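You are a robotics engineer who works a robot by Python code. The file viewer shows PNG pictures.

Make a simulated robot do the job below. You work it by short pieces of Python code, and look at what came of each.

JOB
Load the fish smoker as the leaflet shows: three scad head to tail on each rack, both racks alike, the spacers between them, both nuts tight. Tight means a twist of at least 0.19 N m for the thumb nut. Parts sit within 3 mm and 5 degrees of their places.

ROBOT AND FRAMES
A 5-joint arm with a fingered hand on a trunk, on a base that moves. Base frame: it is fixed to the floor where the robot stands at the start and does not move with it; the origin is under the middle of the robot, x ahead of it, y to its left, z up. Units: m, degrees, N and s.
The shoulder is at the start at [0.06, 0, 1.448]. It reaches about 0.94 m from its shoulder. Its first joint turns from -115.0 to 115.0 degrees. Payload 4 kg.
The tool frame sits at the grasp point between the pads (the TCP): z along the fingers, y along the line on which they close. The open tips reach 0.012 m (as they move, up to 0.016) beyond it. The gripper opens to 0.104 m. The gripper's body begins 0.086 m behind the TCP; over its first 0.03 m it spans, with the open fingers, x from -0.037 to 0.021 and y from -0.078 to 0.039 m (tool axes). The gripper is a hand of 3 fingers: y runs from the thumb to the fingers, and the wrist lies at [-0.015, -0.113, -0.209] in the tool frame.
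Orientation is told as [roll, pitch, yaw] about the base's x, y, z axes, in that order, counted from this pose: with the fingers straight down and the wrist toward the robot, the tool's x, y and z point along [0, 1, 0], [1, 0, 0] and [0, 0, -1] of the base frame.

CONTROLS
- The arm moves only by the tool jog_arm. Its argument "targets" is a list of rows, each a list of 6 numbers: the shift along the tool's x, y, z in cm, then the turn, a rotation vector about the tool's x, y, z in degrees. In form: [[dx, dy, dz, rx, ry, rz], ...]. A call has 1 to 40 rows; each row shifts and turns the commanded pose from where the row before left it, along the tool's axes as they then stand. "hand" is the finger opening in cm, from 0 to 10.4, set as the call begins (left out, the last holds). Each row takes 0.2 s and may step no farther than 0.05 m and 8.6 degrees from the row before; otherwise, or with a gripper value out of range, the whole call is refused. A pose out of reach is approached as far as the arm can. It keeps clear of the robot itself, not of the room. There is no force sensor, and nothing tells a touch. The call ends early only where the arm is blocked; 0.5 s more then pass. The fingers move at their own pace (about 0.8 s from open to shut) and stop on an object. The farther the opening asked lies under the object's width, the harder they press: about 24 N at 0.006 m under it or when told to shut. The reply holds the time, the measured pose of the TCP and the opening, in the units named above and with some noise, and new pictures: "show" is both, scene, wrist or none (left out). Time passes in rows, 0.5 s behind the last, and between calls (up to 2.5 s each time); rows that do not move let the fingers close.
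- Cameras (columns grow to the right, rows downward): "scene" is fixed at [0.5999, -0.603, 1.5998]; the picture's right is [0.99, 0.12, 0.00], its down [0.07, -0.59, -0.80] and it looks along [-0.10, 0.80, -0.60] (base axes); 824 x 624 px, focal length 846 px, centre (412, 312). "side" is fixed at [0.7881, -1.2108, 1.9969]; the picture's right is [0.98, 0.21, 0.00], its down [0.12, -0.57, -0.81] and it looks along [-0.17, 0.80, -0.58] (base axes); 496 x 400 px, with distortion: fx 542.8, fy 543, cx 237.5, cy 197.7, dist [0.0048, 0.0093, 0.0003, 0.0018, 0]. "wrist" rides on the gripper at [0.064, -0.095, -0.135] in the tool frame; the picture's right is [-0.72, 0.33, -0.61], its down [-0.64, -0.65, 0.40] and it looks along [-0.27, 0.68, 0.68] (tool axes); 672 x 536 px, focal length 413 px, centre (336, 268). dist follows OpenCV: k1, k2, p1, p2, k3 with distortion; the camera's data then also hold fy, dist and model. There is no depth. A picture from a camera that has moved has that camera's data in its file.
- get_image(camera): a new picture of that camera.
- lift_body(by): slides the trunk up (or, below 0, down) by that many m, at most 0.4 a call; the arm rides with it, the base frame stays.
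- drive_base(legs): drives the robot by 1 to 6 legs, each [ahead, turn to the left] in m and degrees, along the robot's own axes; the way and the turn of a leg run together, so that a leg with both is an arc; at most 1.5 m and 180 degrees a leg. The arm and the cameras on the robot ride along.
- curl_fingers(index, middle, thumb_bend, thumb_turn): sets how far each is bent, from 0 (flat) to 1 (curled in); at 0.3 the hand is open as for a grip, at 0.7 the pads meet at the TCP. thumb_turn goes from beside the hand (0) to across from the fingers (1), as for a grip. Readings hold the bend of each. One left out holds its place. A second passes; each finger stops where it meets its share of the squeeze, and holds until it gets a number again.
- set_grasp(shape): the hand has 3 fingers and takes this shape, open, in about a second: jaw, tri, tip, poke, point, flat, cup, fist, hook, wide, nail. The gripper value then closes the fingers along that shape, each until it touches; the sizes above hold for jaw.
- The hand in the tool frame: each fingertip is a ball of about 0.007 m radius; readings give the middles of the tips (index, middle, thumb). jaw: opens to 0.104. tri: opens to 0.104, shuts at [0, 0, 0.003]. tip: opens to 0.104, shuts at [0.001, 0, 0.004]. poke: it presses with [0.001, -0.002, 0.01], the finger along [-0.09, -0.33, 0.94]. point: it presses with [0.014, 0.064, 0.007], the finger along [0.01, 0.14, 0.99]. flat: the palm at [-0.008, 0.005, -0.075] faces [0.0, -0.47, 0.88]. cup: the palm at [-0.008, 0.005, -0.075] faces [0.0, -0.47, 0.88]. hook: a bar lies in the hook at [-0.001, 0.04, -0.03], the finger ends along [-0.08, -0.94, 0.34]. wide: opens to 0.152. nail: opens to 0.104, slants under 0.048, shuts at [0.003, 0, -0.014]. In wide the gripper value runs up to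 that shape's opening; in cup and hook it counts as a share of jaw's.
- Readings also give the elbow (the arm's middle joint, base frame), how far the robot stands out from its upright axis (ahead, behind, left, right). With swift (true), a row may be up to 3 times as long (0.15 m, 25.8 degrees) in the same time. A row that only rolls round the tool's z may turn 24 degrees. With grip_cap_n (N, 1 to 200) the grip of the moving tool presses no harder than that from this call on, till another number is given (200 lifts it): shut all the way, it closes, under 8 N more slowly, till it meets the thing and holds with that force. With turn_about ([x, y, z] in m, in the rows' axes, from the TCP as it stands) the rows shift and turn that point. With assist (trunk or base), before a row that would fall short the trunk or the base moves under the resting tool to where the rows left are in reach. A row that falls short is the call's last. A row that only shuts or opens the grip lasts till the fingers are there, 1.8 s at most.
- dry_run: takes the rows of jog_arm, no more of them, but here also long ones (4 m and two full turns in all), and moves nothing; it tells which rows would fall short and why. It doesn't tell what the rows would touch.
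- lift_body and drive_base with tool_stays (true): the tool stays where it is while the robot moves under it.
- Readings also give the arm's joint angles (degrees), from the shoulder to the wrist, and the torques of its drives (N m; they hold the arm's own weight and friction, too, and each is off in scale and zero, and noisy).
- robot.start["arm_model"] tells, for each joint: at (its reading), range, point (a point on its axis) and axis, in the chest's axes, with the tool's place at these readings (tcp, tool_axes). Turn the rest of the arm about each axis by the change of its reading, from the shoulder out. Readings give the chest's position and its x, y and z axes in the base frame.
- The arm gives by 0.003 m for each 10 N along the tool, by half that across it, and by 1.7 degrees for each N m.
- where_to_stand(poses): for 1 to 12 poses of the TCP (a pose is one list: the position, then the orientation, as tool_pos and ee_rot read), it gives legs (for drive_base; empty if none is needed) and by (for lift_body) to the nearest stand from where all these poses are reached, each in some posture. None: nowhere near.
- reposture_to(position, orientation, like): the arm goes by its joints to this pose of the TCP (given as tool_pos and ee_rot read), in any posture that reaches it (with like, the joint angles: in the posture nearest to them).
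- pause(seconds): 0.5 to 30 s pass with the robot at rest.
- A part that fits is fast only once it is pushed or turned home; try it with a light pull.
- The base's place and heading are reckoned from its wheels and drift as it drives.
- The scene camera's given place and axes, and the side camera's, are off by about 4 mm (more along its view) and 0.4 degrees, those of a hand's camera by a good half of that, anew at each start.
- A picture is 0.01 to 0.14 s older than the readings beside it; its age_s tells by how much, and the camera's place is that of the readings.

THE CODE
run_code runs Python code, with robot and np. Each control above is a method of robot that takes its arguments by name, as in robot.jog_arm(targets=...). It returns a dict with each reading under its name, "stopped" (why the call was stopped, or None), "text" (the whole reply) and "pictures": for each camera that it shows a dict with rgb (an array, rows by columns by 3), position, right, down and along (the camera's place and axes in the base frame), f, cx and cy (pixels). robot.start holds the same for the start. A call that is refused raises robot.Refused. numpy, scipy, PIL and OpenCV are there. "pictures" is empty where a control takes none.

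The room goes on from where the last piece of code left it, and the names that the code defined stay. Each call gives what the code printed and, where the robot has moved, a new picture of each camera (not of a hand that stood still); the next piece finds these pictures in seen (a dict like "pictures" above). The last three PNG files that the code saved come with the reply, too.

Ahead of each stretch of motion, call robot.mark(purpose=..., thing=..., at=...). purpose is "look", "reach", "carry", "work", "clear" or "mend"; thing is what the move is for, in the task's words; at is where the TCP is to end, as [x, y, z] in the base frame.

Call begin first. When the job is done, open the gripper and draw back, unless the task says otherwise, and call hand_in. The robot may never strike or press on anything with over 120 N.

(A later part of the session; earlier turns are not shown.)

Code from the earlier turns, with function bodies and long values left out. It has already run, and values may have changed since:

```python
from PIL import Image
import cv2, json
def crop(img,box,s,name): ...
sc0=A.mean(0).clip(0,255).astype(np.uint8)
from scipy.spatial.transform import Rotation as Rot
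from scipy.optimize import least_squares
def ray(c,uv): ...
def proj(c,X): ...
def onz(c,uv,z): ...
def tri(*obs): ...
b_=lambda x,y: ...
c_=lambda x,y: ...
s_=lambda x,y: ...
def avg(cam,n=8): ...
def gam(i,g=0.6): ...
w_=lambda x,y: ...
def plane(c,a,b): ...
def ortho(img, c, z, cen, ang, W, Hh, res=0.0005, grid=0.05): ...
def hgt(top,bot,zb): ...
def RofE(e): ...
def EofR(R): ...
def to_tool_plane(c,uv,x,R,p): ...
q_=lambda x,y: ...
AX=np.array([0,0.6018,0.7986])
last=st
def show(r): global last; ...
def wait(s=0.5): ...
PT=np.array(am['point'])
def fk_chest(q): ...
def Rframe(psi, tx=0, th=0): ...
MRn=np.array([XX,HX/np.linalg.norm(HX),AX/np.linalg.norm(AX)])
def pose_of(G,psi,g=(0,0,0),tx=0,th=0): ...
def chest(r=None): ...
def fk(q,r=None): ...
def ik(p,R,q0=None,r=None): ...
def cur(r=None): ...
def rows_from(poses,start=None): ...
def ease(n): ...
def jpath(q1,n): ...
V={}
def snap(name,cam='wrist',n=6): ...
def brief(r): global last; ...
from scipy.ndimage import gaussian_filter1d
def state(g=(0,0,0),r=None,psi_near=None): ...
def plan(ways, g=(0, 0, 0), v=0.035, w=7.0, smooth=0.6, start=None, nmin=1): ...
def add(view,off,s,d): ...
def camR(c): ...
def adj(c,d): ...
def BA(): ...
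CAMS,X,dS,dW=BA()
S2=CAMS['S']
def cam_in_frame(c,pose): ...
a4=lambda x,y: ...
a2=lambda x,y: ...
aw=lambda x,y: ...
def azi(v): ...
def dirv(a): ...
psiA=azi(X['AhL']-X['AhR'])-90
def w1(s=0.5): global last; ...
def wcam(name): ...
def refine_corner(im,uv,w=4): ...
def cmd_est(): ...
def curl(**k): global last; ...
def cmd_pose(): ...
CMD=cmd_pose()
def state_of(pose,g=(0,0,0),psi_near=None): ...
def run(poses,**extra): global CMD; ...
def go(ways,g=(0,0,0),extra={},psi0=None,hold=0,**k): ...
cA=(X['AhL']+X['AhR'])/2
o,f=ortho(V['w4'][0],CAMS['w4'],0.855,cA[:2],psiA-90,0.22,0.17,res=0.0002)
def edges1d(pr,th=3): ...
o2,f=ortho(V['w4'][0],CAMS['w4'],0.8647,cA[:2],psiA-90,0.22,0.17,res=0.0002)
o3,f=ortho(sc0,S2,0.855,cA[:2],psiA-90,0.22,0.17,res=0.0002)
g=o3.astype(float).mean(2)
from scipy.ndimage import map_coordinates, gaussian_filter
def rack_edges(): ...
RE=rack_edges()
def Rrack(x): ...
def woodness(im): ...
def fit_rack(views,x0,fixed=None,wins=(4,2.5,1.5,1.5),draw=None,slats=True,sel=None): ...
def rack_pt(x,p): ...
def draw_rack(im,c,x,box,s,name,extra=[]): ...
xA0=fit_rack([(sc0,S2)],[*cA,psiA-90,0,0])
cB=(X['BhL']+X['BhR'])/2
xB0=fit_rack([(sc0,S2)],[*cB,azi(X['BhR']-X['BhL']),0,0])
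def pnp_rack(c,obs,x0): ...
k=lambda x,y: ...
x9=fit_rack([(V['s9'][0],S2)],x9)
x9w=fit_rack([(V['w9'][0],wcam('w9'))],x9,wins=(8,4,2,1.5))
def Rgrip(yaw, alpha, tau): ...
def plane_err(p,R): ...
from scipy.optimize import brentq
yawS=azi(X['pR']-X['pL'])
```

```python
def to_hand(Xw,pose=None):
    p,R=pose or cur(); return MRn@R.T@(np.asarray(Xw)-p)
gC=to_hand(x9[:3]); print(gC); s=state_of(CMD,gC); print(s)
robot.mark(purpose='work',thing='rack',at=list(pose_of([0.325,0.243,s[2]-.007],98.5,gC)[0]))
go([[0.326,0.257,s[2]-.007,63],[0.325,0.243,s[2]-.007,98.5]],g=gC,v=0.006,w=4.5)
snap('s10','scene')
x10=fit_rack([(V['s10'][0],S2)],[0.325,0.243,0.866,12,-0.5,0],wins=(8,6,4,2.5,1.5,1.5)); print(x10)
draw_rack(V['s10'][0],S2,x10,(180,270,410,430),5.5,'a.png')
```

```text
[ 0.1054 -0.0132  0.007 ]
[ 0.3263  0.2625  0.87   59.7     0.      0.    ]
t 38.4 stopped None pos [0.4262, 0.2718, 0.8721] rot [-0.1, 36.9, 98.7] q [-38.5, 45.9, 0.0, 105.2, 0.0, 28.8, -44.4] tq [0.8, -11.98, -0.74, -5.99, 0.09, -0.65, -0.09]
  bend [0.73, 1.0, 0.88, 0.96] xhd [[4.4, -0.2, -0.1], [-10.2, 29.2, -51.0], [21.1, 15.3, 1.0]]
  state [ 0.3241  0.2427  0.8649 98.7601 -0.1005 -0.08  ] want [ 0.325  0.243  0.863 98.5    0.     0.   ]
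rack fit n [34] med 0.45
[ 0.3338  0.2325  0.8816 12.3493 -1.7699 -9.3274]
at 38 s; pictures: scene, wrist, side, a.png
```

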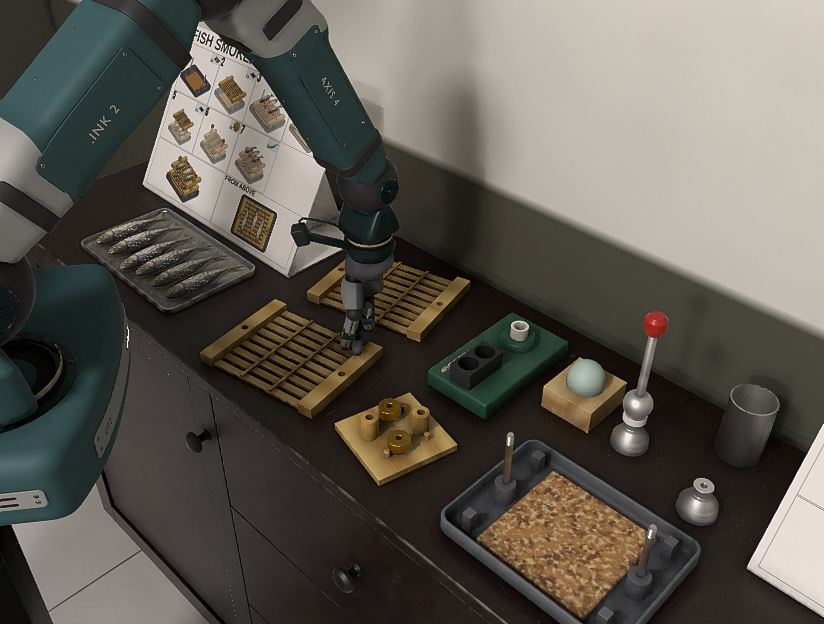

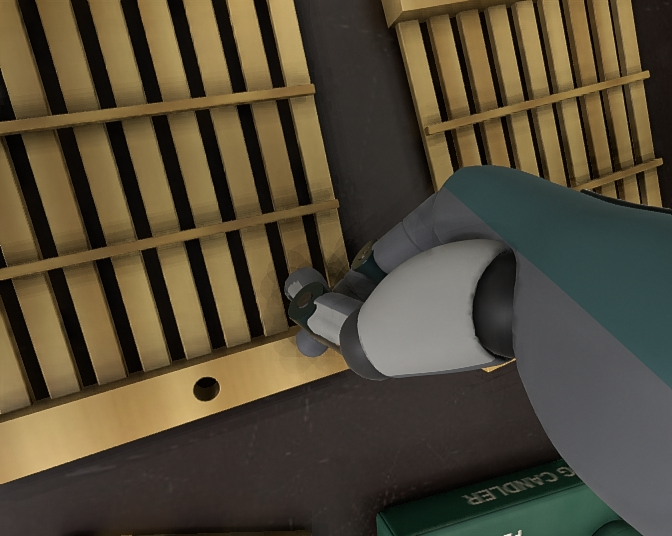

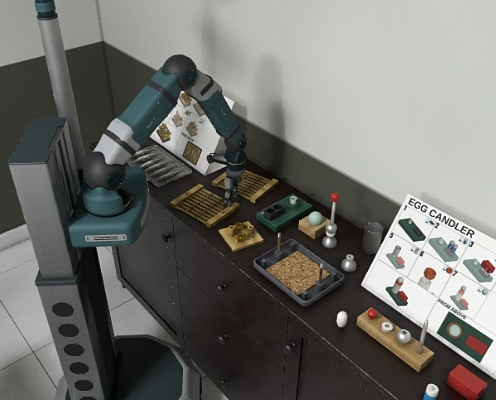

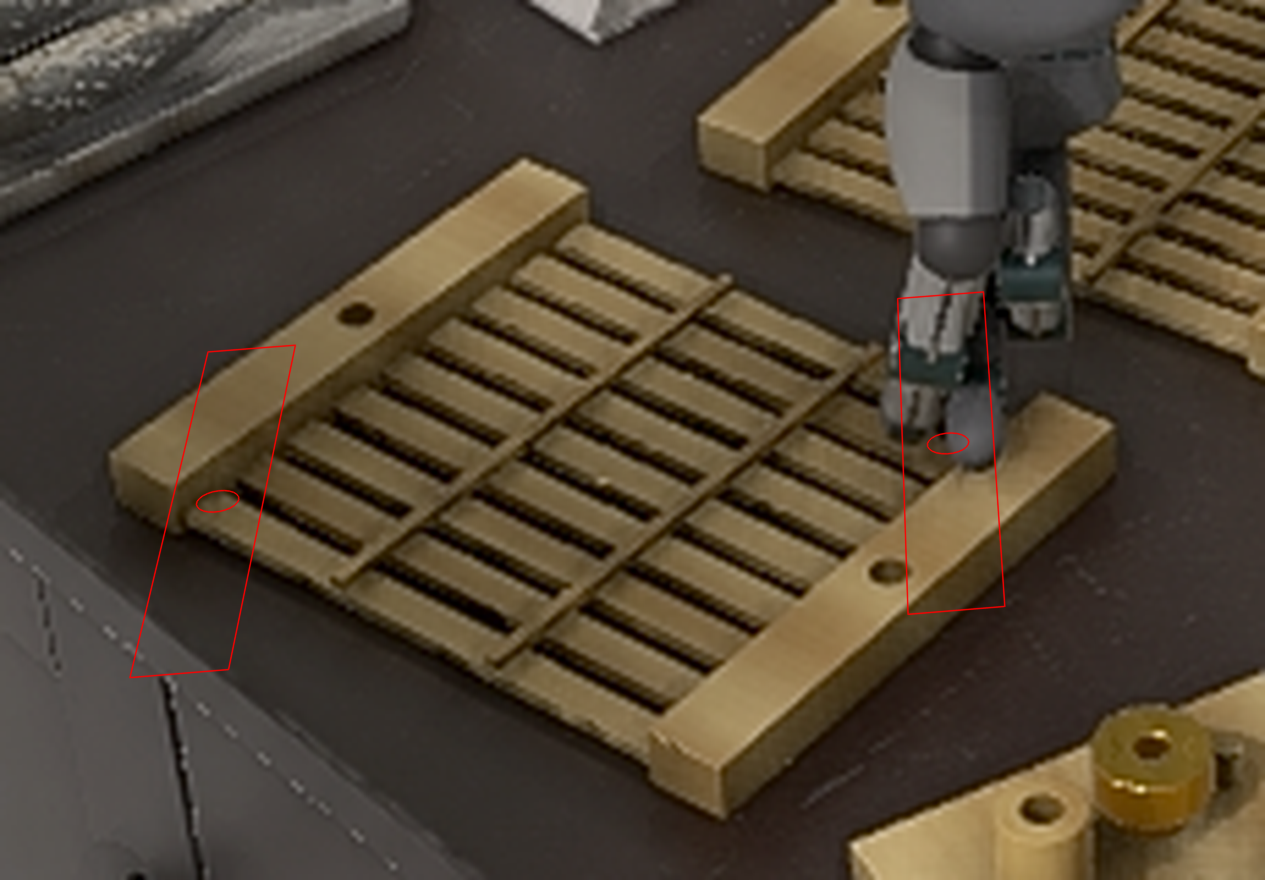

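```python
hl=onz(S2,k(356,314),.8647); hr=onz(S2,k(888,571),.8647)
x10=fit_rack([(V['s10'][0],S2)],[*(hl+hr)/2,azi(hr-hl),0,0]); print(x10)
gF=np.array([0.027,0.004,-0.0085])     # middle of the fork at the bar's top
hr=rack_pt(x10,(87.5,4,0)); psi=x10[3]+90+3
robot.mark(purpose='mend',thing='rack',at=list(pose_of(np.r_[hr[:2],0.8647],psi,gF)[0]))
s=state_of(CMD,gF)
go([[s[0],s[1],s[2]+0.012,s[3]],[hr[0],hr[1],0.888,psi]],g=gF,v=0.02)
curl(thumb_bend=0.72,thumb_turn=0.4)
for i in range(4): w1(0.7)
snap('w11'); xw=fit_rack([(V['w11'][0],wcam('w11'))],x10,wins=(8,4,2,1.5)); print(xw,to_hand(rack_pt(xw,(87.5,0,0))),to_hand(rack_pt(x10,(87.5,0,0))))
```

```text
rack fit n [239] med 0.08
[  0.3314   0.2672   0.864  -27.7419   0.0072   0.0168]
t 40.0 stopped None pos [0.4343, 0.2145, 0.881] rot [-0.1, 36.6, 64.9] q [-30.5, 41.1, 0.0, 113.6, 0.0, 25.0, -18.8] tq [0.2, -12.18, -0.52, -4.6, 0.09, 0.05, -0.07]
  bend [0.73, 1.0, 0.87, 0.93] xhd [[6.6, 0.9, 0.6], [-10.2, 29.2, -51.0], [21.1, 15.3, 1.0]]
  state [ 0.4115  0.2295  0.8895 64.9599 -0.4005 -0.0803] want [ 0.4107  0.23    0.888  65.2581  0.      0.    ]
curl {'thumb_bend': 0.72, 'thumb_turn': 0.4} 
 41.2 [0.73, 1.0, 0.72, 0.83] [[6.1, -0.2, -0.4], [-10.2, 29.2, -51.0], [27.9, -5.1, -3.6]] 0.0082 None
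41.9 [0.73, 1.0, 0.71, 0.74] [[6.1, -0.2, -0.4], [-10.2, 29.2, -51.0], [39.3, -2.2, -5.3]] 0.0191
42.6 [0.73, 1.0, 0.74, 0.68] [[6.1, -0.2, -0.4], [-10.2, 29.2, -51.0], [48.3, 0.8, -8.7]] 0.0279
43.3 [0.73, 1.0, 0.78, 0.68] [[6.1, -0.2, -0.4], [-10.2, 29.2, -51.0], [49.7, 1.2, -10.0]] 0.0298
44.0 [0.73, 1.0, 0.78, 0.68] [[6.1, -0.2, -0.4], [-10.2, 29.2, -51.0], [49.7, 1.2, -10.0]] 0.0298
rack fit n [124] med 0.09
[  0.3314   0.2668   0.8659 -27.58     0.6625  -0.1308] [ 0.0275 -0.0001  0.0158] [0.0276 0.     0.0168]
at 44 s; pictures: scene, wrist, side
```

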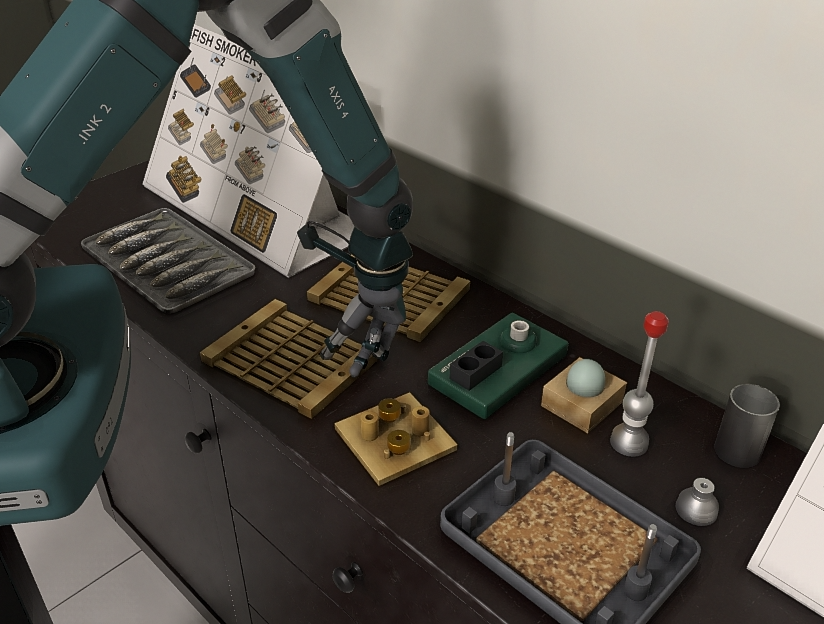

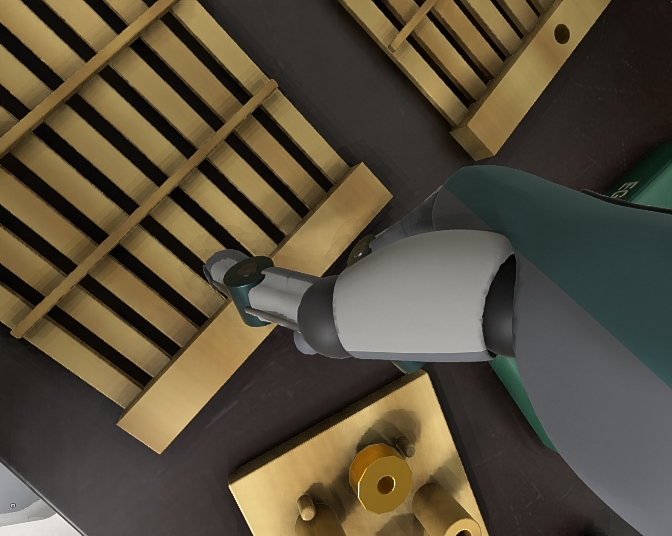

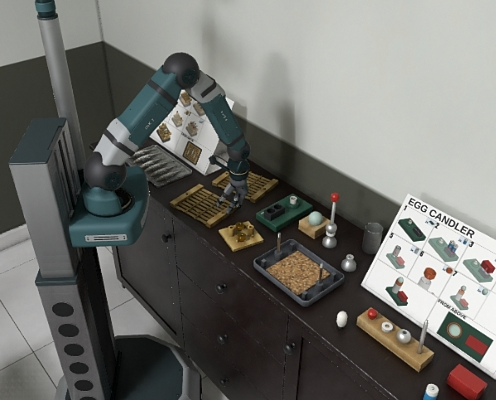

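```python
gF=np.array([0.0275,0.009,-0.0085])
def rk(c,yaw,p): return np.array([c[0],c[1],0])+Rot.from_euler('z',yaw,degrees=True).as_matrix()@np.array([p[0],p[1],0])/1000
y0=x10[3]; c0=x10[:2]; c1=np.array([0.325,0.243]); y1=12.4
P0=rk(c0,y0,(87.5,9))
go([[P0[0],P0[1],0.8645,y0+94]],g=gF,v=0.009)
robot.mark(purpose='work',thing='rack',at=list(pose_of(np.r_[rk(c1,y1,(87.5,9))[:2],0.8645],y1+109,gF)[0]))
ways=[[P0[0],P0[1],0.8645,y0+108]]
for t in np.linspace(0.2,1,5):
    yy=y0+(y1-y0)*t; cc=c0+(c1-c0)*min(1,t*1.5); Pp=rk(cc,yy,(87.5,9)); ways.append([Pp[0],Pp[1],0.8645,yy+109])
go(ways,g=gF,v=0.008,w=4.5,smooth=0.4,psi0=y0+94)
snap('s12','scene'); crop(gam(V['s12'][0],.75),(180,270,410,430),5.5,'a.png')
```

```text
t 45.0 stopped None pos [0.4338, 0.216, 0.8563] rot [0.0, 36.9, 66.0] q [-30.7, 45.0, 0.0, 112.0, 0.0, 22.9, -19.7] tq [0.07, -12.74, -0.8, -3.7, 0.11, -0.02, -0.03]
  bend [0.73, 1.0, 0.78, 0.68] xhd [[4.8, 0.2, -0.1], [-10.2, 29.2, -51.0], [49.7, 1.2, -10.0]]
  state [ 0.4123  0.2354  0.8648 66.     -0.1005 -0.    ] want [ 0.4131  0.2344  0.8645 66.2581  0.      0.    ]
t 48.3 stopped None pos [0.4371, 0.2785, 0.8604] rot [-0.3, 36.8, 121.0] q [-39.4, 47.8, 0.0, 103.9, 0.0, 27.9, -66.1] tq [-2.58, -8.36, -0.94, -0.85, 0.06, 0.16, 0.1]
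  bend [0.74, 1.0, 0.74, 0.57] xhd [[6.1, -0.4, -2.9], [-10.2, 29.2, -51.0], [60.2, 7.2, -14.2]]
  state [  0.4089   0.2719   0.8688 121.1801  -0.2002  -0.2402] want [  0.4085   0.2706   0.8645 121.4      0.       0.    ]
at 48 s; pictures: scene, wrist, side, a.png
```

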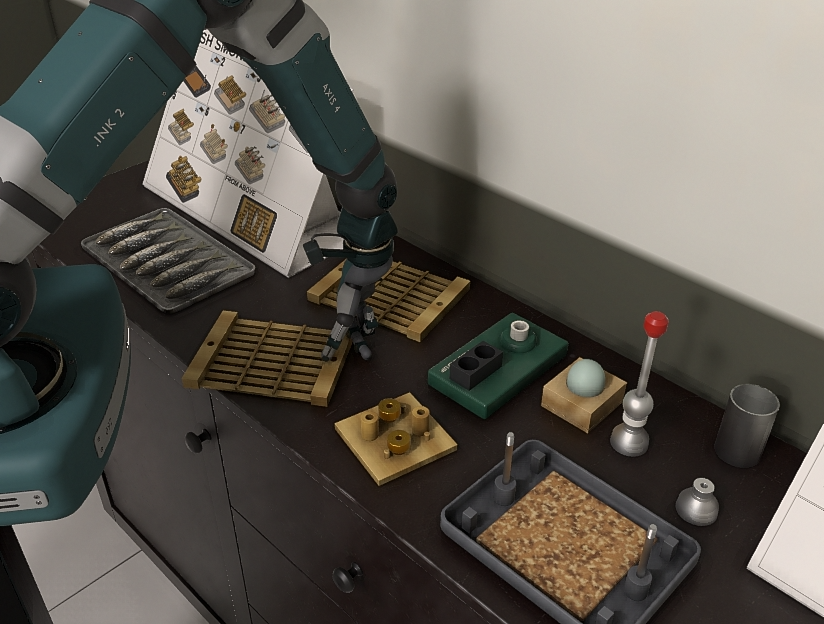

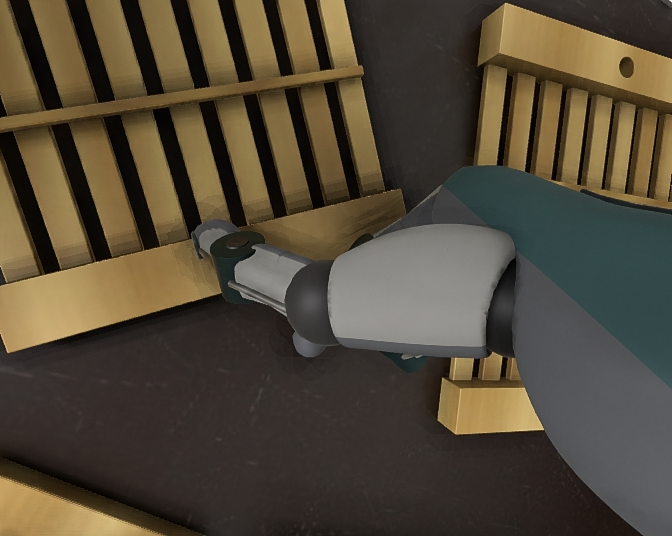

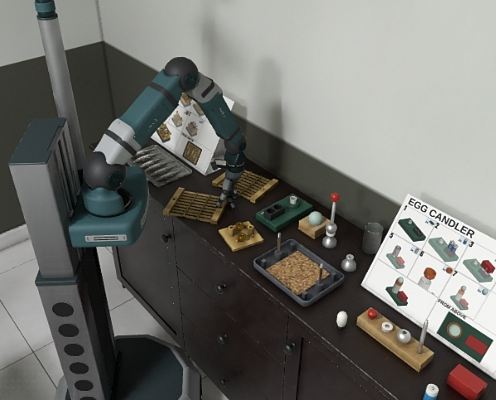

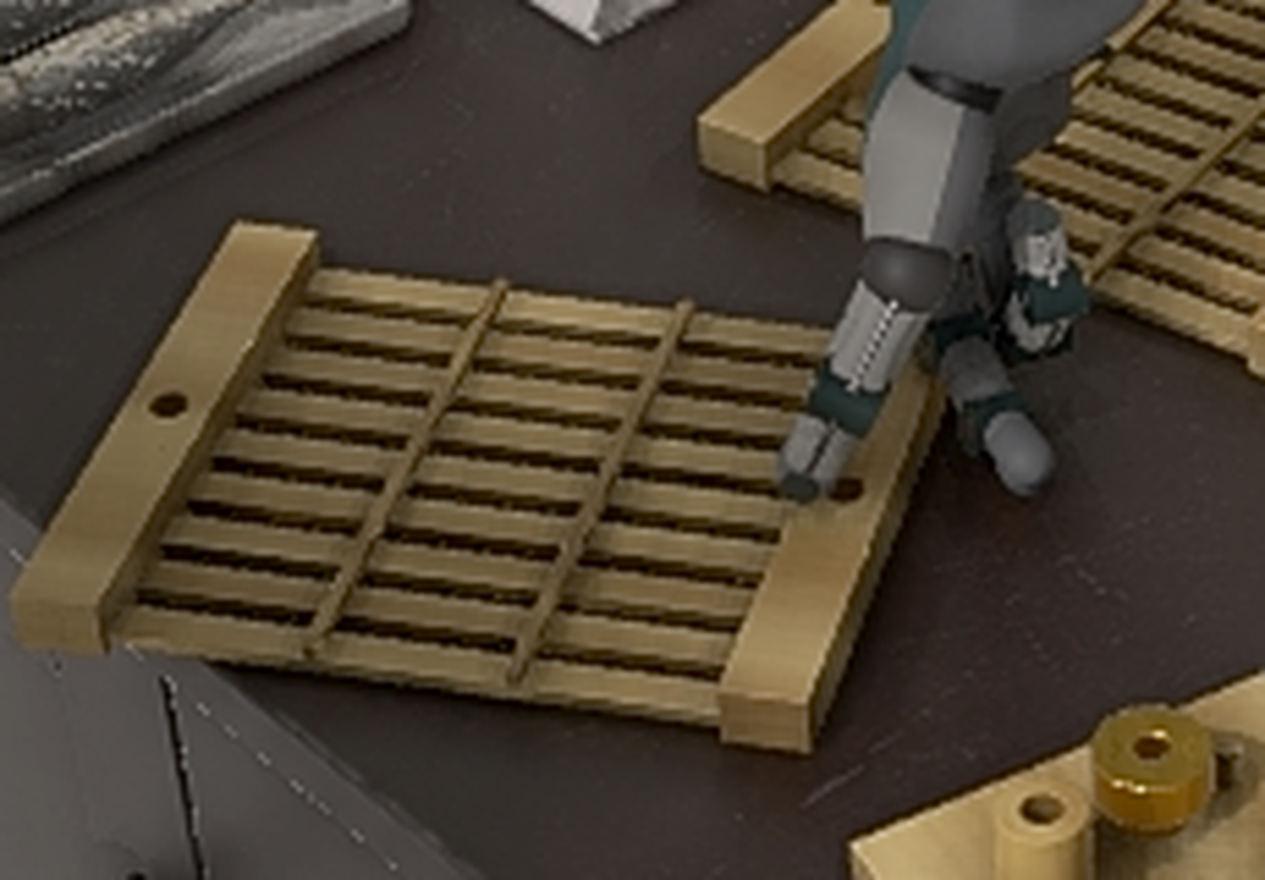

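```python
hl=onz(S2,k(168,404),.8647); hr=onz(S2,k(845,489),.8647)
x12=fit_rack([(V['s12'][0],S2)],[*(hl+hr)/2,azi(hr-hl),0,0]); print(x12,rack_pt(x12,(87.5,0,0)),rack_pt(x12,(98.5,76,0)))
def dry_to(p,R):
    q,e,er=ik(p,R); print('ik',q,e,er)
    rows=rows_from([(p,R)],CMD); print(robot.dry_run(targets=rows)['text'])
    print(robot.where_to_stand(poses=[list(map(float,np.r_[p,EofR(R)]))])['text'])
for yaw,P_ in [(x12[3],rack_pt(x12,(87.5,0,-4))),(14,np.array([0.405,0.285,0.861]))]:
    al=brentq(lambda a: plane_err(P_,Rgrip(yaw,a,10)),0,70); print(yaw,al); dry_to(P_,Rgrip(yaw,al,10))
```

```text
rack fit n [216] med 0.08
[ 0.3049  0.2609  0.8639 -3.5562  0.0219  0.1465] [0.3923 0.2555 0.8638] [0.408  0.3307 0.864 ]
-3.5561549945375255 42.836411050936526
ik [-33.8731  52.6322   0.     143.938    0.     -65.7457  63.8822] 0.010361371606664095 0.010757396219538798
would fall short: row 1 (row 1: the arm can't take that pose from this posture; short by 0.048 m and 136.0 degrees; another posture of the arm reaches the last pose; with assist the robot looks for a place from which the rows are in reach)
fingertips at the last pose, as now bent (base frame): [[0.391, 0.258, 0.866], [0.392, 0.208, 0.896], [0.394, 0.289, 0.912]]
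legs: []
by: 0.0
14 22.808863858056583
ik [-35.5431  42.3472   0.     134.2742   0.     -31.3754  42.7839] 0.011978251469956423 0.018281073159153706
would fall short: row 1 (row 1: the arm can't take that pose from this posture; short by 0.031 m and 109.0 degrees; another posture of the arm reaches the last pose; with assist the robot looks for a place from which the rows are in reach)
fingertips at the last pose, as now bent (base frame): [[0.402, 0.289, 0.866], [0.416, 0.255, 0.911], [0.392, 0.333, 0.899]]
legs: []
by: 0.0
at 48 s; pictures: scene, wrist, side
```

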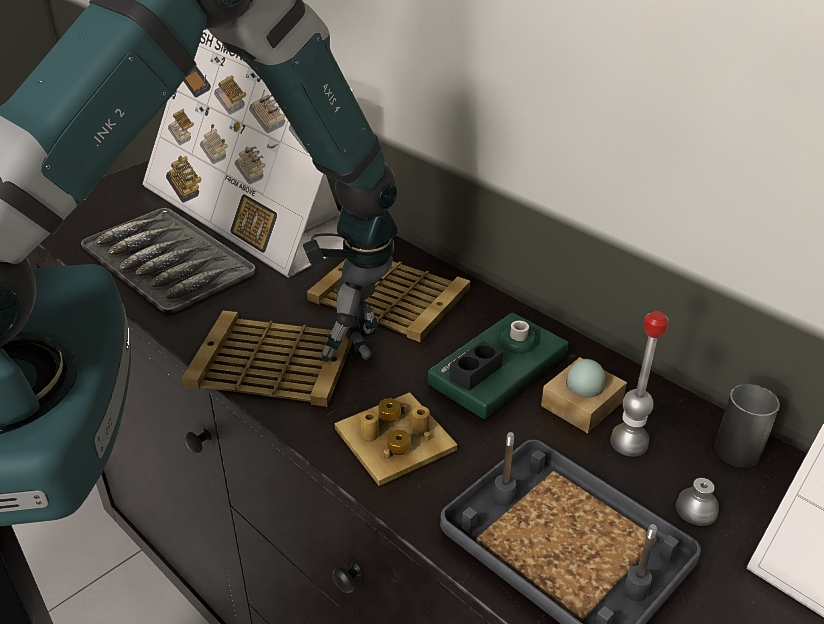

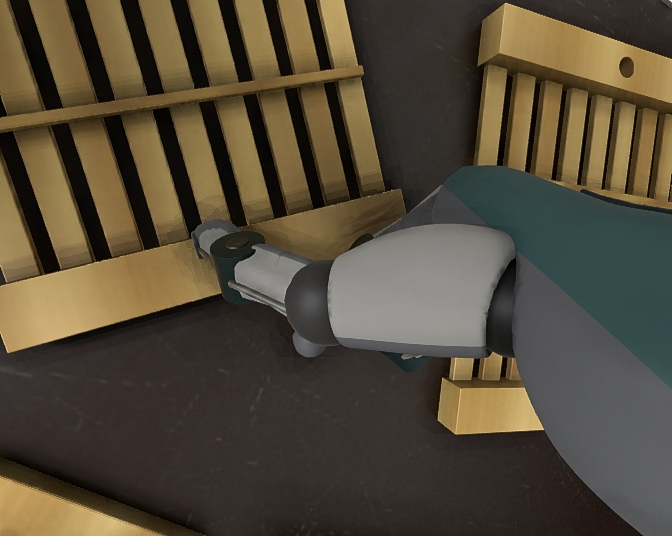

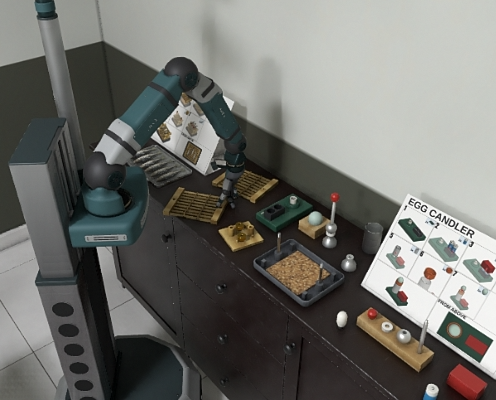

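```python
robot.mark(purpose='clear',thing='rack',at=[0.43,0.26,0.925])
s=state_of(CMD,gF)
go([[s[0]-0.004,s[1]-0.003,s[2]+0.006,s[3]-16],[s[0]-0.006,s[1]-0.005,s[2]+0.03,s[3]-26],[s[0]-0.006,s[1]-0.01,0.935,s[3]-45]],g=gF,v=0.022,w=7,smooth=0.3)
r=robot.set_grasp(shape='tip'); brief(r); print(r['fingertips'],r['width'])
snap('s13','scene'); x13=fit_rack([(V['s13'][0],S2)],x12); print(x13)
```

```text
t 50.2 stopped None pos [0.4275, 0.2459, 0.9266] rot [0.0, 37.0, 76.4] q [-34.7, 36.7, 0.0, 110.3, 0.0, 32.9, -25.9] tq [0.37, -12.92, -0.46, -5.46, 0.07, 0.04, -0.08]
  bend [0.73, 1.0, 0.78, 0.45] xhd [[6.3, -0.2, -1.1], [-10.2, 29.2, -51.0], [66.2, 12.6, -15.2]]
  state [ 0.4029  0.2611  0.9351 76.4    -0.0005  0.    ] want [ 0.4025  0.2606  0.935  76.4     0.      0.    ]
t 51.1 stopped None pos [0.4273, 0.2456, 0.9267] rot [0.0, 37.0, 76.5] q [-34.7, 36.7, 0.0, 110.3, 0.0, 33.0, -26.1] tq [0.19, -12.29, -0.59, -5.89, 0.05, 0.07, -0.06]
  bend [0.31, 0.94, 0.32, 0.93] xhd [[0.2, 44.2, 36.3], [-8.3, 26.1, -40.7], [6.2, -47.4, -32.7]]
[[0.0002, 0.0572, 0.0024], [-0.0083, -0.0037, -0.0482], [0.0062, -0.0576, 0.0024]] 0.0997
rack fit n [238] med 0.07
[ 0.3045  0.2624  0.8627 -3.5079  0.1725  0.1259]
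at 51 s; pictures: scene, wrist, side
```

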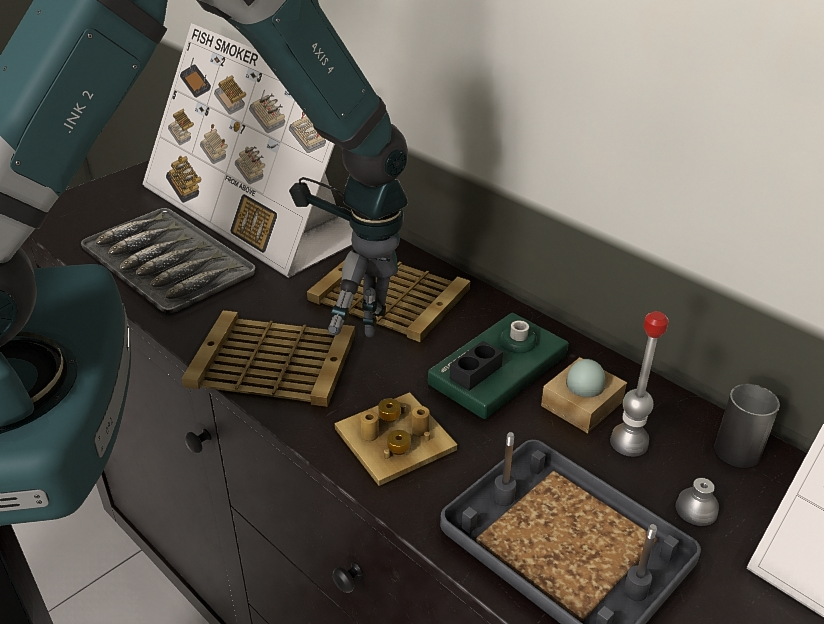

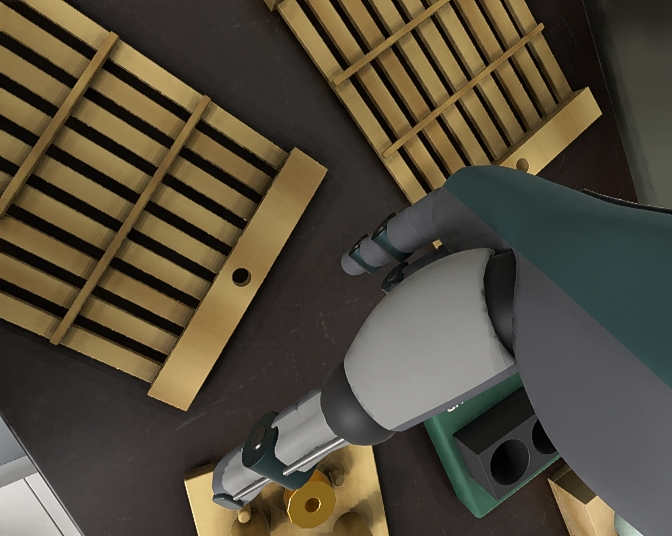

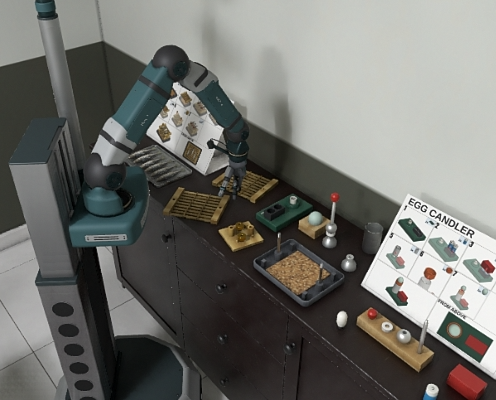

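```python
FIXP=np.array([0,0,1,0,1,1],bool); ZB=0.8645
def flat_fit(views,x,z=ZB,**k): return fit_rack(views,[x[0],x[1],z,x[3],0,0],fixed=FIXP,**k)
x13=flat_fit([(V['s13'][0],S2)],x12); print(x13)
def gpose(Pw,yaw,tau,g=(0,0,0)):
    # pinch pose: level line y at azimuth yaw; the lean alpha follows from the arm's plane. g: tool-frame point placed at Pw
    f=lambda a: plane_err(np.asarray(Pw)-Rgrip(yaw,a,tau)@np.array(g),Rgrip(yaw,a,tau))
    al=brentq(f,-75,75); R=Rgrip(yaw,al,tau); return np.asarray(Pw)-R@np.array(g),R,al
def jplan(p1,R1,v=0.035,w=7.0,lift=0.0):
    q0,_,_=ik(*CMD); q1,e,er=ik(p1,R1,q0); assert e<0.5 and er<0.2,(e,er,q1)
    ss=np.linspace(0,1,101); Ps=[]
    for s in ss:
        R=fk(q0+(q1-q0)*s)[1]; p=CMD[0]+(p1-CMD[0])*s+[0,0,lift*np.sin(np.pi*s)]
        # turn about the vertical so that the roll axis stays in the arm's plane
        Ps.append((p,fix_plane(p,R)))
    return resample(Ps,v,w),q1
def fix_plane(p,R):
    for i in range(4):
        c,C=chest(); sh=c+C@PT[1]; w=p+R@np.array([-0.0151,-0.1135,-0.2092]); d=w-sh; d[2]=0; d/=np.linalg.norm(d)
        e=plane_err(p,R); 
        J=(plane_err(p,Rot.from_rotvec(d*np.radians(0.1)).as_matrix()@R)-e)/0.1
        R=Rot.from_rotvec(d*np.radians(-e/J)).as_matrix()@R
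    return R
def resample(Ps,v,w,nmin=1):
    d=[max(np.linalg.norm(b[0]-a[0])/v,np.degrees(np.linalg.norm(Rot.from_matrix(a[1].T@b[1]).as_rotvec()))/w)+1e-9 for a,b in zip(Ps[:-1],Ps[1:])]
    T=np.r_[0,np.cumsum(d)]; n=max(nmin,int(np.ceil(T[-1]*1.05))); t=np.arange(1,n+1)/n; s=(0.7*t+0.3*(t*t*(3-2*t)))*T[-1]
    from scipy.spatial.transform import Slerp
    sl=Slerp(T,Rot.from_matrix([a[1] for a in Ps])); Pp=np.array([a[0] for a in Ps])
    return [(np.array([np.interp(x,T,Pp[:,i]) for i in range(3)]),sl(min(x,T[-1])).as_matrix()) for x in s]
hr=rack_pt(x13,(87.5,0,0))
p1,R1,al=gpose(hr+[0,0,0.03],x13[3],10); print(al)
poses,q1=jplan(p1,R1); print(len(poses),q1)
robot.mark(purpose='reach',thing='rack',at=list(hr))
run(poses,hand=3.6); print(last['fingertips'],last['width'])
p,R=cur(); print([ (p+R@t).round(4) for t in last['fingertips']])
snap('w14');snap('s14','scene');
```

```text
rack fit n [238] med 0.09
[ 0.3052  0.2603  0.8645 -3.582  -0.0002  0.0009]
42.41042195099817
16 [-33.6523  44.5936   0.     147.6523   0.     -61.1117  63.5871]
t 54.8 stopped None pos [0.3956, 0.257, 0.8957] rot [38.7, 6.6, 5.7] q [-33.6, 41.9, 0.0, 146.5, 0.0, -54.9, 58.9] tq [0.4, -10.4, -0.61, -1.35, 0.04, -0.72, -0.08]
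  bend [0.56, 0.93, 0.56, 1.0] xhd [[-0.5, 18.1, 18.5], [-9.5, 25.9, -39.6], [-0.2, -23.6, -13.8]]
[[-0.0005, 0.0256, 0.0039], [-0.0095, -0.0032, -0.0472], [-0.0002, -0.0272, 0.0032]] 0.034
[array([0.4203, 0.2615, 0.8894]), array([0.3996, 0.2203, 0.9268]), array([0.3682, 0.2561, 0.8962])]
at 55 s; pictures: scene, wrist, side
```

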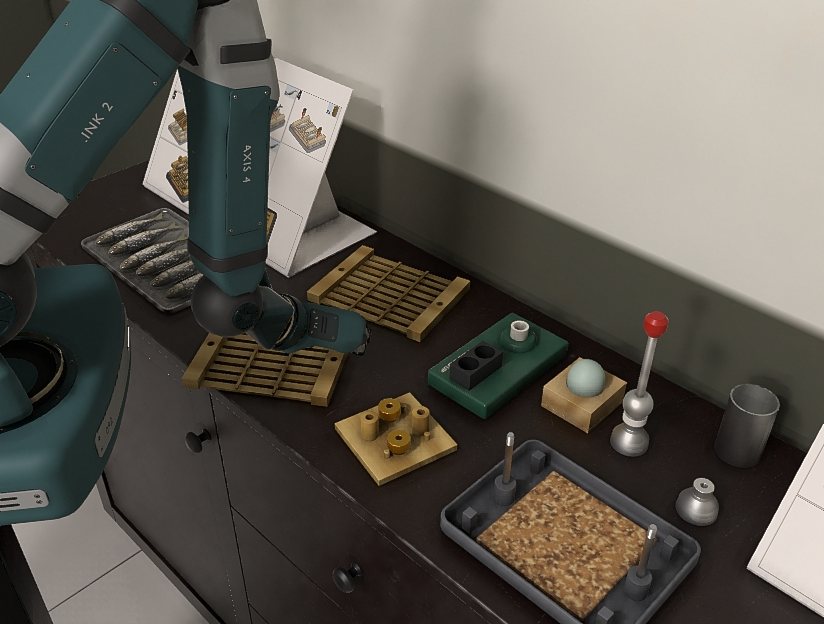

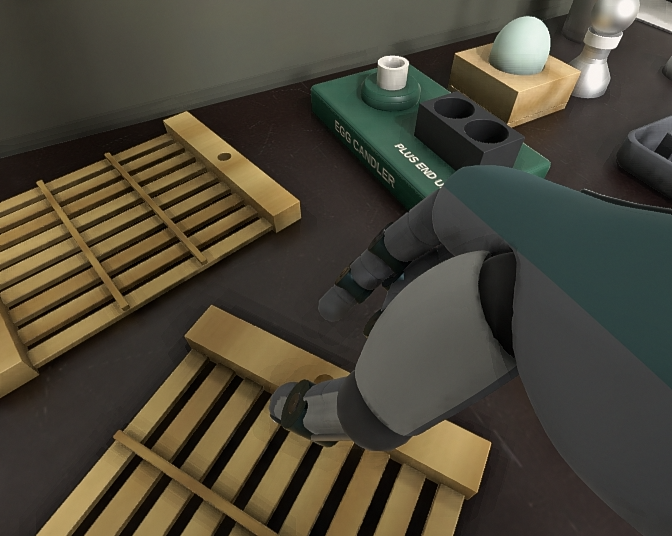

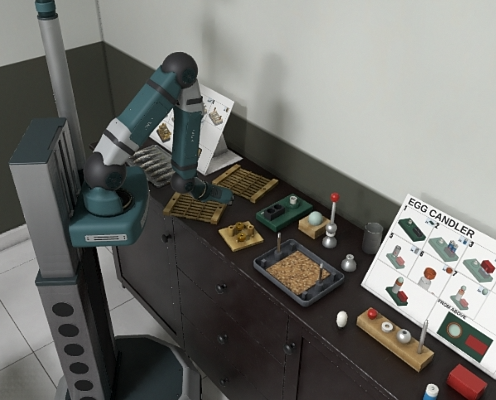

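```python
C2=cmd_pose(); print(C2[0],EofR(C2[1]),CMD[0],EofR(CMD[1]))
w1(0.5); print(last['fingertips'],last['width'],last['tool_pos'],last['ee_rot'])
snap('w14')
xw=fit_rack([(V['w14'][0],wcam('w14'))],x13,wins=(8,4,2,1.5)); print(xw,rack_pt(xw,(87.5,0,0)),rack_pt(x13,(87.5,0,0)))
xb=fit_rack([(V['w14'][0],wcam('w14'))],[*cB,azi(X['BhR']-X['BhL']),0,0],wins=(5,3,2,1.5)); print(xb,cB)
draw_rack(V['w14'][0],wcam('w14'),xw,(0,200,672,536),2,'a.png')
```

```text
[0.3954 0.2567 0.8955] [38.6024  6.7369  5.7566] [0.3925 0.2548 0.8945] [42.8422  7.3607  3.2058]
55.3 [0.56, 0.93, 0.56, 1.0] [[-0.5, 18.1, 18.5], [-9.5, 25.9, -39.6], [-0.2, -23.6, -13.8]] 0.034
[[-0.0005, 0.0256, 0.0039], [-0.0095, -0.0032, -0.0472], [-0.0002, -0.0272, 0.0032]] 0.034 [0.3956, 0.257, 0.8957] [38.5, 6.6, 5.8]
rack fit n [81] med 0.1
[ 0.3046  0.2587  0.8658 -3.3616  0.3735  0.2278] [0.392  0.2535 0.8652] [0.3925 0.2548 0.8645]
rack fit n [156] med 0.07
[  0.4377   0.4318   0.8687 -23.6936  -0.2204  -0.2583] [0.4419 0.4326 0.8647]
at 55 s; pictures: scene, wrist, side, a.png
```

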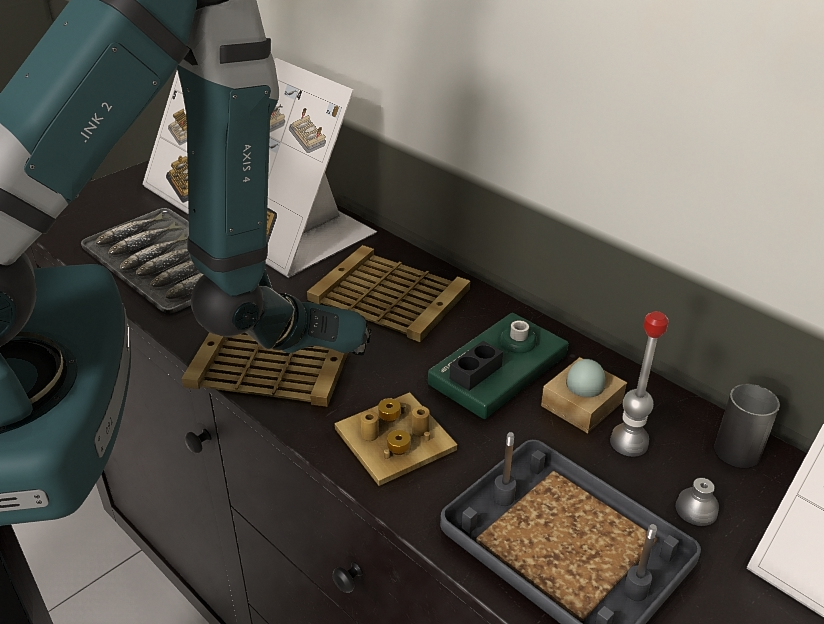

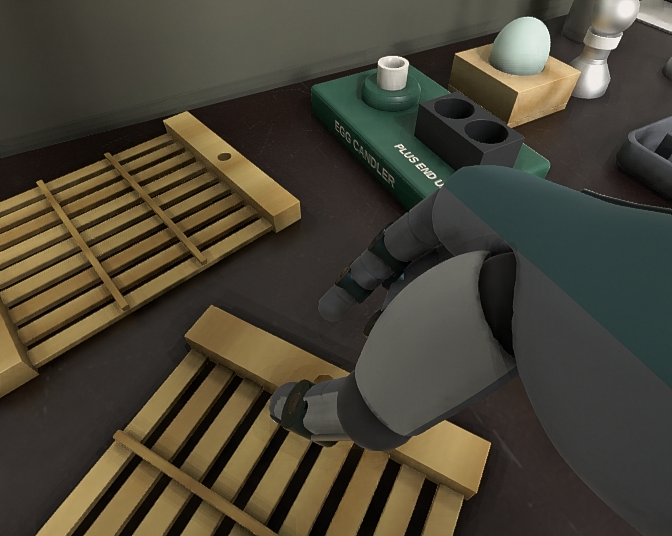

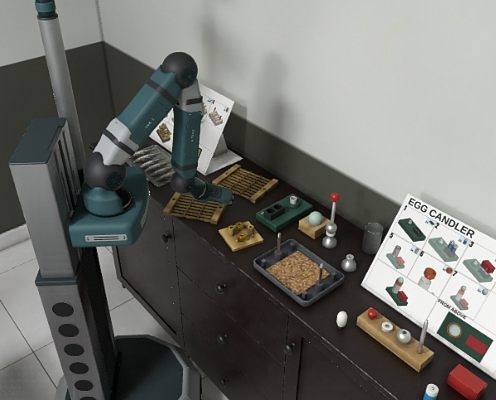

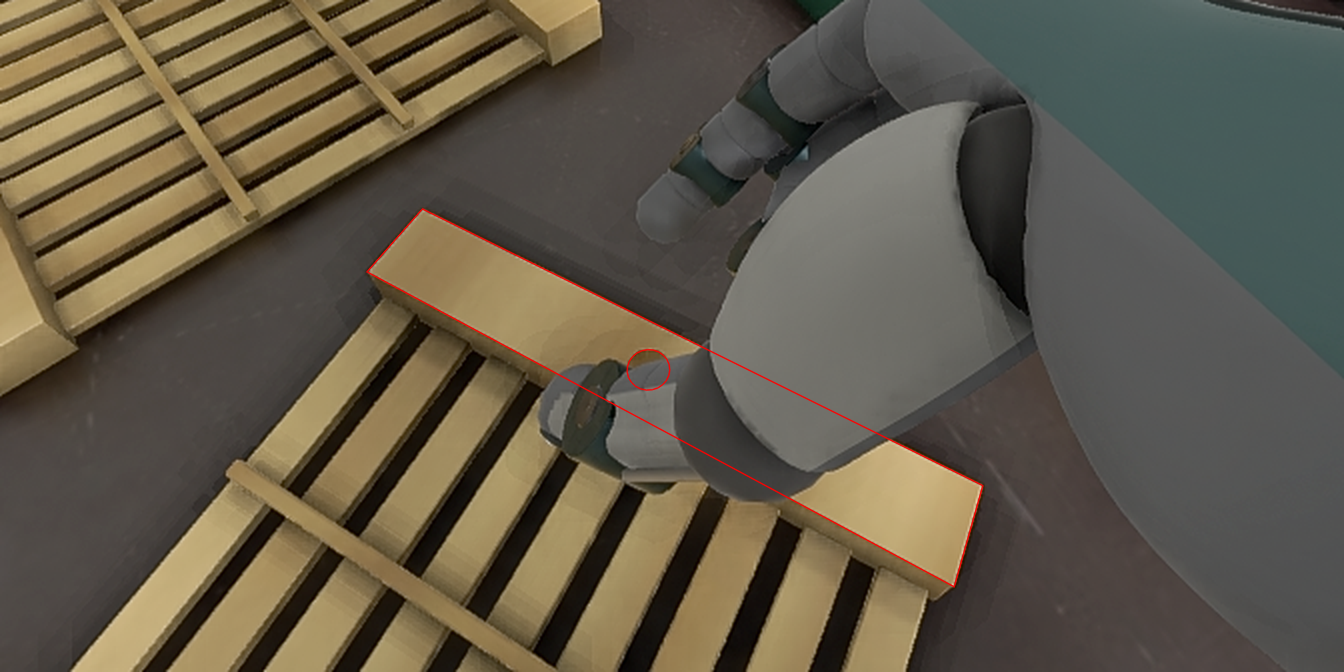

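```python
CMD=C2
_run=run
def run(poses,**extra):
    global CMD
    r=_run(poses,**extra); p,R=cur()
    dp=np.linalg.norm(p-CMD[0]); dr=np.degrees(np.linalg.norm(Rot.from_matrix(R.T@CMD[1]).as_rotvec()))
    if dp>0.003 or dr>0.9:
        C=cmd_pose(); print('  off',round(dp*1000,1),round(dr,2),'cmd moved by',((C[0]-CMD[0])*1000).round(1)); CMD=C
    return r
gT=np.array([-0.0003,-0.0008,0.0036])
def tips(): 
    p,R=cur(); return np.array([p+R@t for t in last['fingertips']])
Pg=np.array([0.3922,0.2541,0.8597]); p1,R1,al=gpose(Pg,-3.5,8,gT); print(al,ik(p1,R1)[0])
poses,q1=jplan(p1,R1,v=0.009,w=3); run(poses,hand=3.2); print(tips(),last['width'])
snap('w15'); xw=fit_rack([(V['w15'][0],wcam('w15'))],x13,wins=(8,4,2,1.5)); print(xw,rack_pt(xw,(87.5,0,0)))
print((tips()-xw[:3])@Rrack(xw)*1000)
```

```text
46.17930113809674 [-33.2683  55.4949   0.     144.7018   0.     -72.9241  65.0589]
t 56.5 stopped None pos [0.3927, 0.2516, 0.864] rot [46.5, 5.6, 2.3] q [-33.4, 55.1, 0.0, 144.6, 0.0, -72.5, 65.1] tq [-0.51, -9.51, -0.62, 0.34, 0.07, 0.02, -0.24]
  bend [0.57, 0.93, 0.58, 1.0] xhd [[-0.2, 16.5, 16.1], [-9.5, 25.9, -39.6], [1.6, -20.5, -12.3]]
[[0.4152 0.2545 0.8596]
 [0.3937 0.2108 0.8898]
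 [0.3689 0.2536 0.8658]] 0.0326
rack fit n [83] med 0.12
[ 0.3034  0.2569  0.8658 -3.29    0.4115  0.1115] [0.3907 0.2518 0.8652]
[[111.8176   4.0134  -5.3555]
 [ 92.6074 -40.7344  24.7495]
 [ 65.5798   0.4568   0.4501]]
at 56 s; pictures: scene, wrist, side
```

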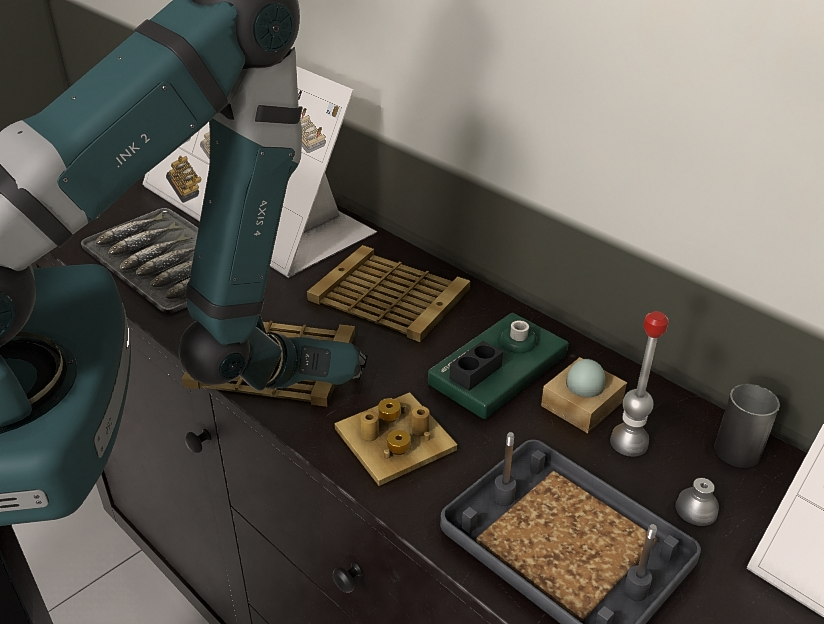

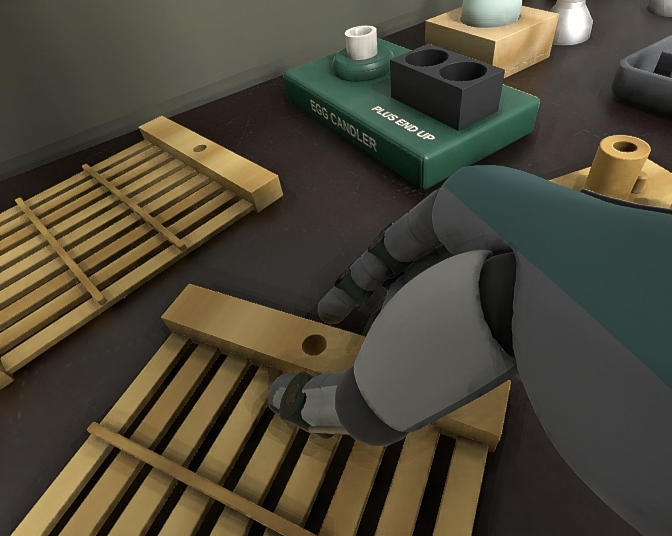

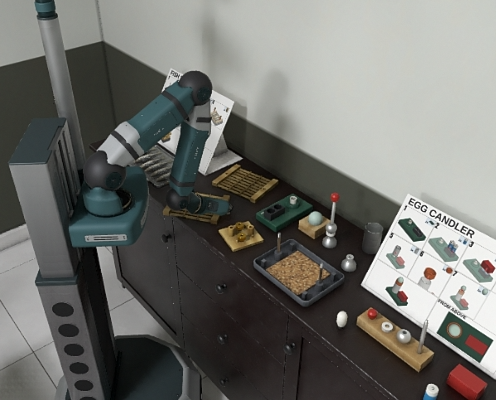

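```python
def Rgrip(yaw,alpha,tau):
    y=dirv(yaw); x=dirv(yaw+90); z=np.array([0,0,-1.]); R=np.array([x,y,z]).T
    return R@Rot.from_euler('x',tau,degrees=True).as_matrix()@Rot.from_euler('y',alpha,degrees=True).as_matrix()
def gstate(pose=None,g=None):
    p,R=pose or cur(); g=gT if g is None else g
    y=R[:,1]; yaw=azi(y); tau=np.degrees(np.arcsin(-y[2])); Q=Rgrip(yaw,0,tau).T@R
    return np.r_[p+R@g,yaw,tau,np.degrees(np.arctan2(Q[0,2],Q[0,0]))]
def gplan(ways,g=None,v=0.03,w=6.0,smooth=0.5,nmin=1):
    # ways: [x,y,z,yaw,tau]
    g=gT if g is None else g
    W=np.array([gstate(CMD,g)[:5]]+[list(a) for a in ways],float)
    d=np.maximum(np.linalg.norm(np.diff(W[:,:3],axis=0),axis=1)/v,np.linalg.norm(np.diff(W[:,3:],axis=0),axis=1)/w)+1e-6
    T=np.r_[0,np.cumsum(d)]; N=120; tt=np.linspace(0,T[-1],N); D=np.stack([np.interp(tt,T,W[:,k]) for k in range(5)],1)
    if len(ways)>1 and smooth>0:
        sg=smooth/T[-1]*N; m=min(N-1,int(4*sg)+1)
        E=np.r_[2*D[0]-D[m:0:-1],D,2*D[-1]-D[-2:-m-2:-1]]; D=gaussian_filter1d(E,sg,axis=0,mode='nearest')[m:m+N]; D[-1]=W[-1]
    return resample([gpose(a[:3],a[3],a[4],g)[:2] for a in D],v,w,nmin)
def ggo(ways,g=None,extra={},hold=0,**k):
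    poses=gplan(ways,g,**k); r=run(poses+[poses[-1]]*hold,**extra); print('  gstate',gstate(None,g).round(4),'want',gstate(poses[-1],g).round(4),'w',r['width']); return r
print(gstate(CMD),gstate())
tau=8; alP=gpose(np.r_[X['pR'][:2],0.93],yawS,tau,gT)[2]; print(alP)
Pn=np.array([0.418,0.272,0.8605]); yawN=brentq(lambda y: gpose(Pn,y,tau,gT)[2]-alP,0,30); print(yawN)
s=gstate(CMD)
robot.mark(purpose='work',thing='rack',at=list(Pn))
ggo([[s[0],s[1]-0.0015,s[2]+0.0012,s[3],s[4]]],extra=dict(hand=0,grip_cap_n=9),hold=4)
print(tips())
ggo([[*Pn,yawN+3,tau]],v=0.008,w=3.0); print(tips())
snap('s16','scene');snap('w16')
```

```text
[ 0.3922  0.2541  0.8597  2.2975  5.5221 46.4519] [ 0.3915  0.254   0.8614  2.3     5.6    46.5   ]
26.706763928863268
12.493727388788445
t 58.0 stopped None pos [0.3919, 0.2512, 0.8634] rot [46.5, 5.5, 2.3] q [-33.2, 55.2, 0.0, 144.8, 0.0, -72.8, 65.1] tq [0.89, -9.46, -0.5, 1.24, 0.07, -0.31, -0.27]
  bend [0.63, 0.95, 0.62, 1.0] xhd [[0.4, 10.1, 12.1], [-7.9, 26.8, -42.4], [3.5, -15.9, -9.3]]
  gstate [ 0.3907  0.2536  0.8608  2.3     5.5    46.5   ] want [ 0.3922  0.2526  0.8609  2.2975  5.5221 46.1642] w 0.0183
[[0.4068 0.2547 0.8598]
 [0.3922 0.2095 0.8923]
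 [0.3736 0.2544 0.8662]]
t 60.3 stopped None pos [0.4198, 0.2697, 0.8656] rot [23.7, 8.0, 15.4] q [-32.8, 42.0, 0.0, 135.7, 0.0, -33.7, 42.5] tq [1.4, -10.28, -0.64, -2.56, 0.04, -0.28, -0.2]
  bend [0.65, 1.0, 0.62, 1.0] xhd [[0.2, 7.9, 10.7], [-8.3, 33.6, -47.9], [1.9, -17.3, -9.6]]
  gstate [ 0.4183  0.2705  0.8623 15.4     8.     23.7   ] want [ 0.418   0.272   0.8605 15.4937  8.     23.6898] w 0.0172
[[0.4311 0.2746 0.8605]
 [0.4329 0.241  0.9156]
 [0.4001 0.2672 0.8666]]
at 60 s; pictures: scene, wrist, side
```

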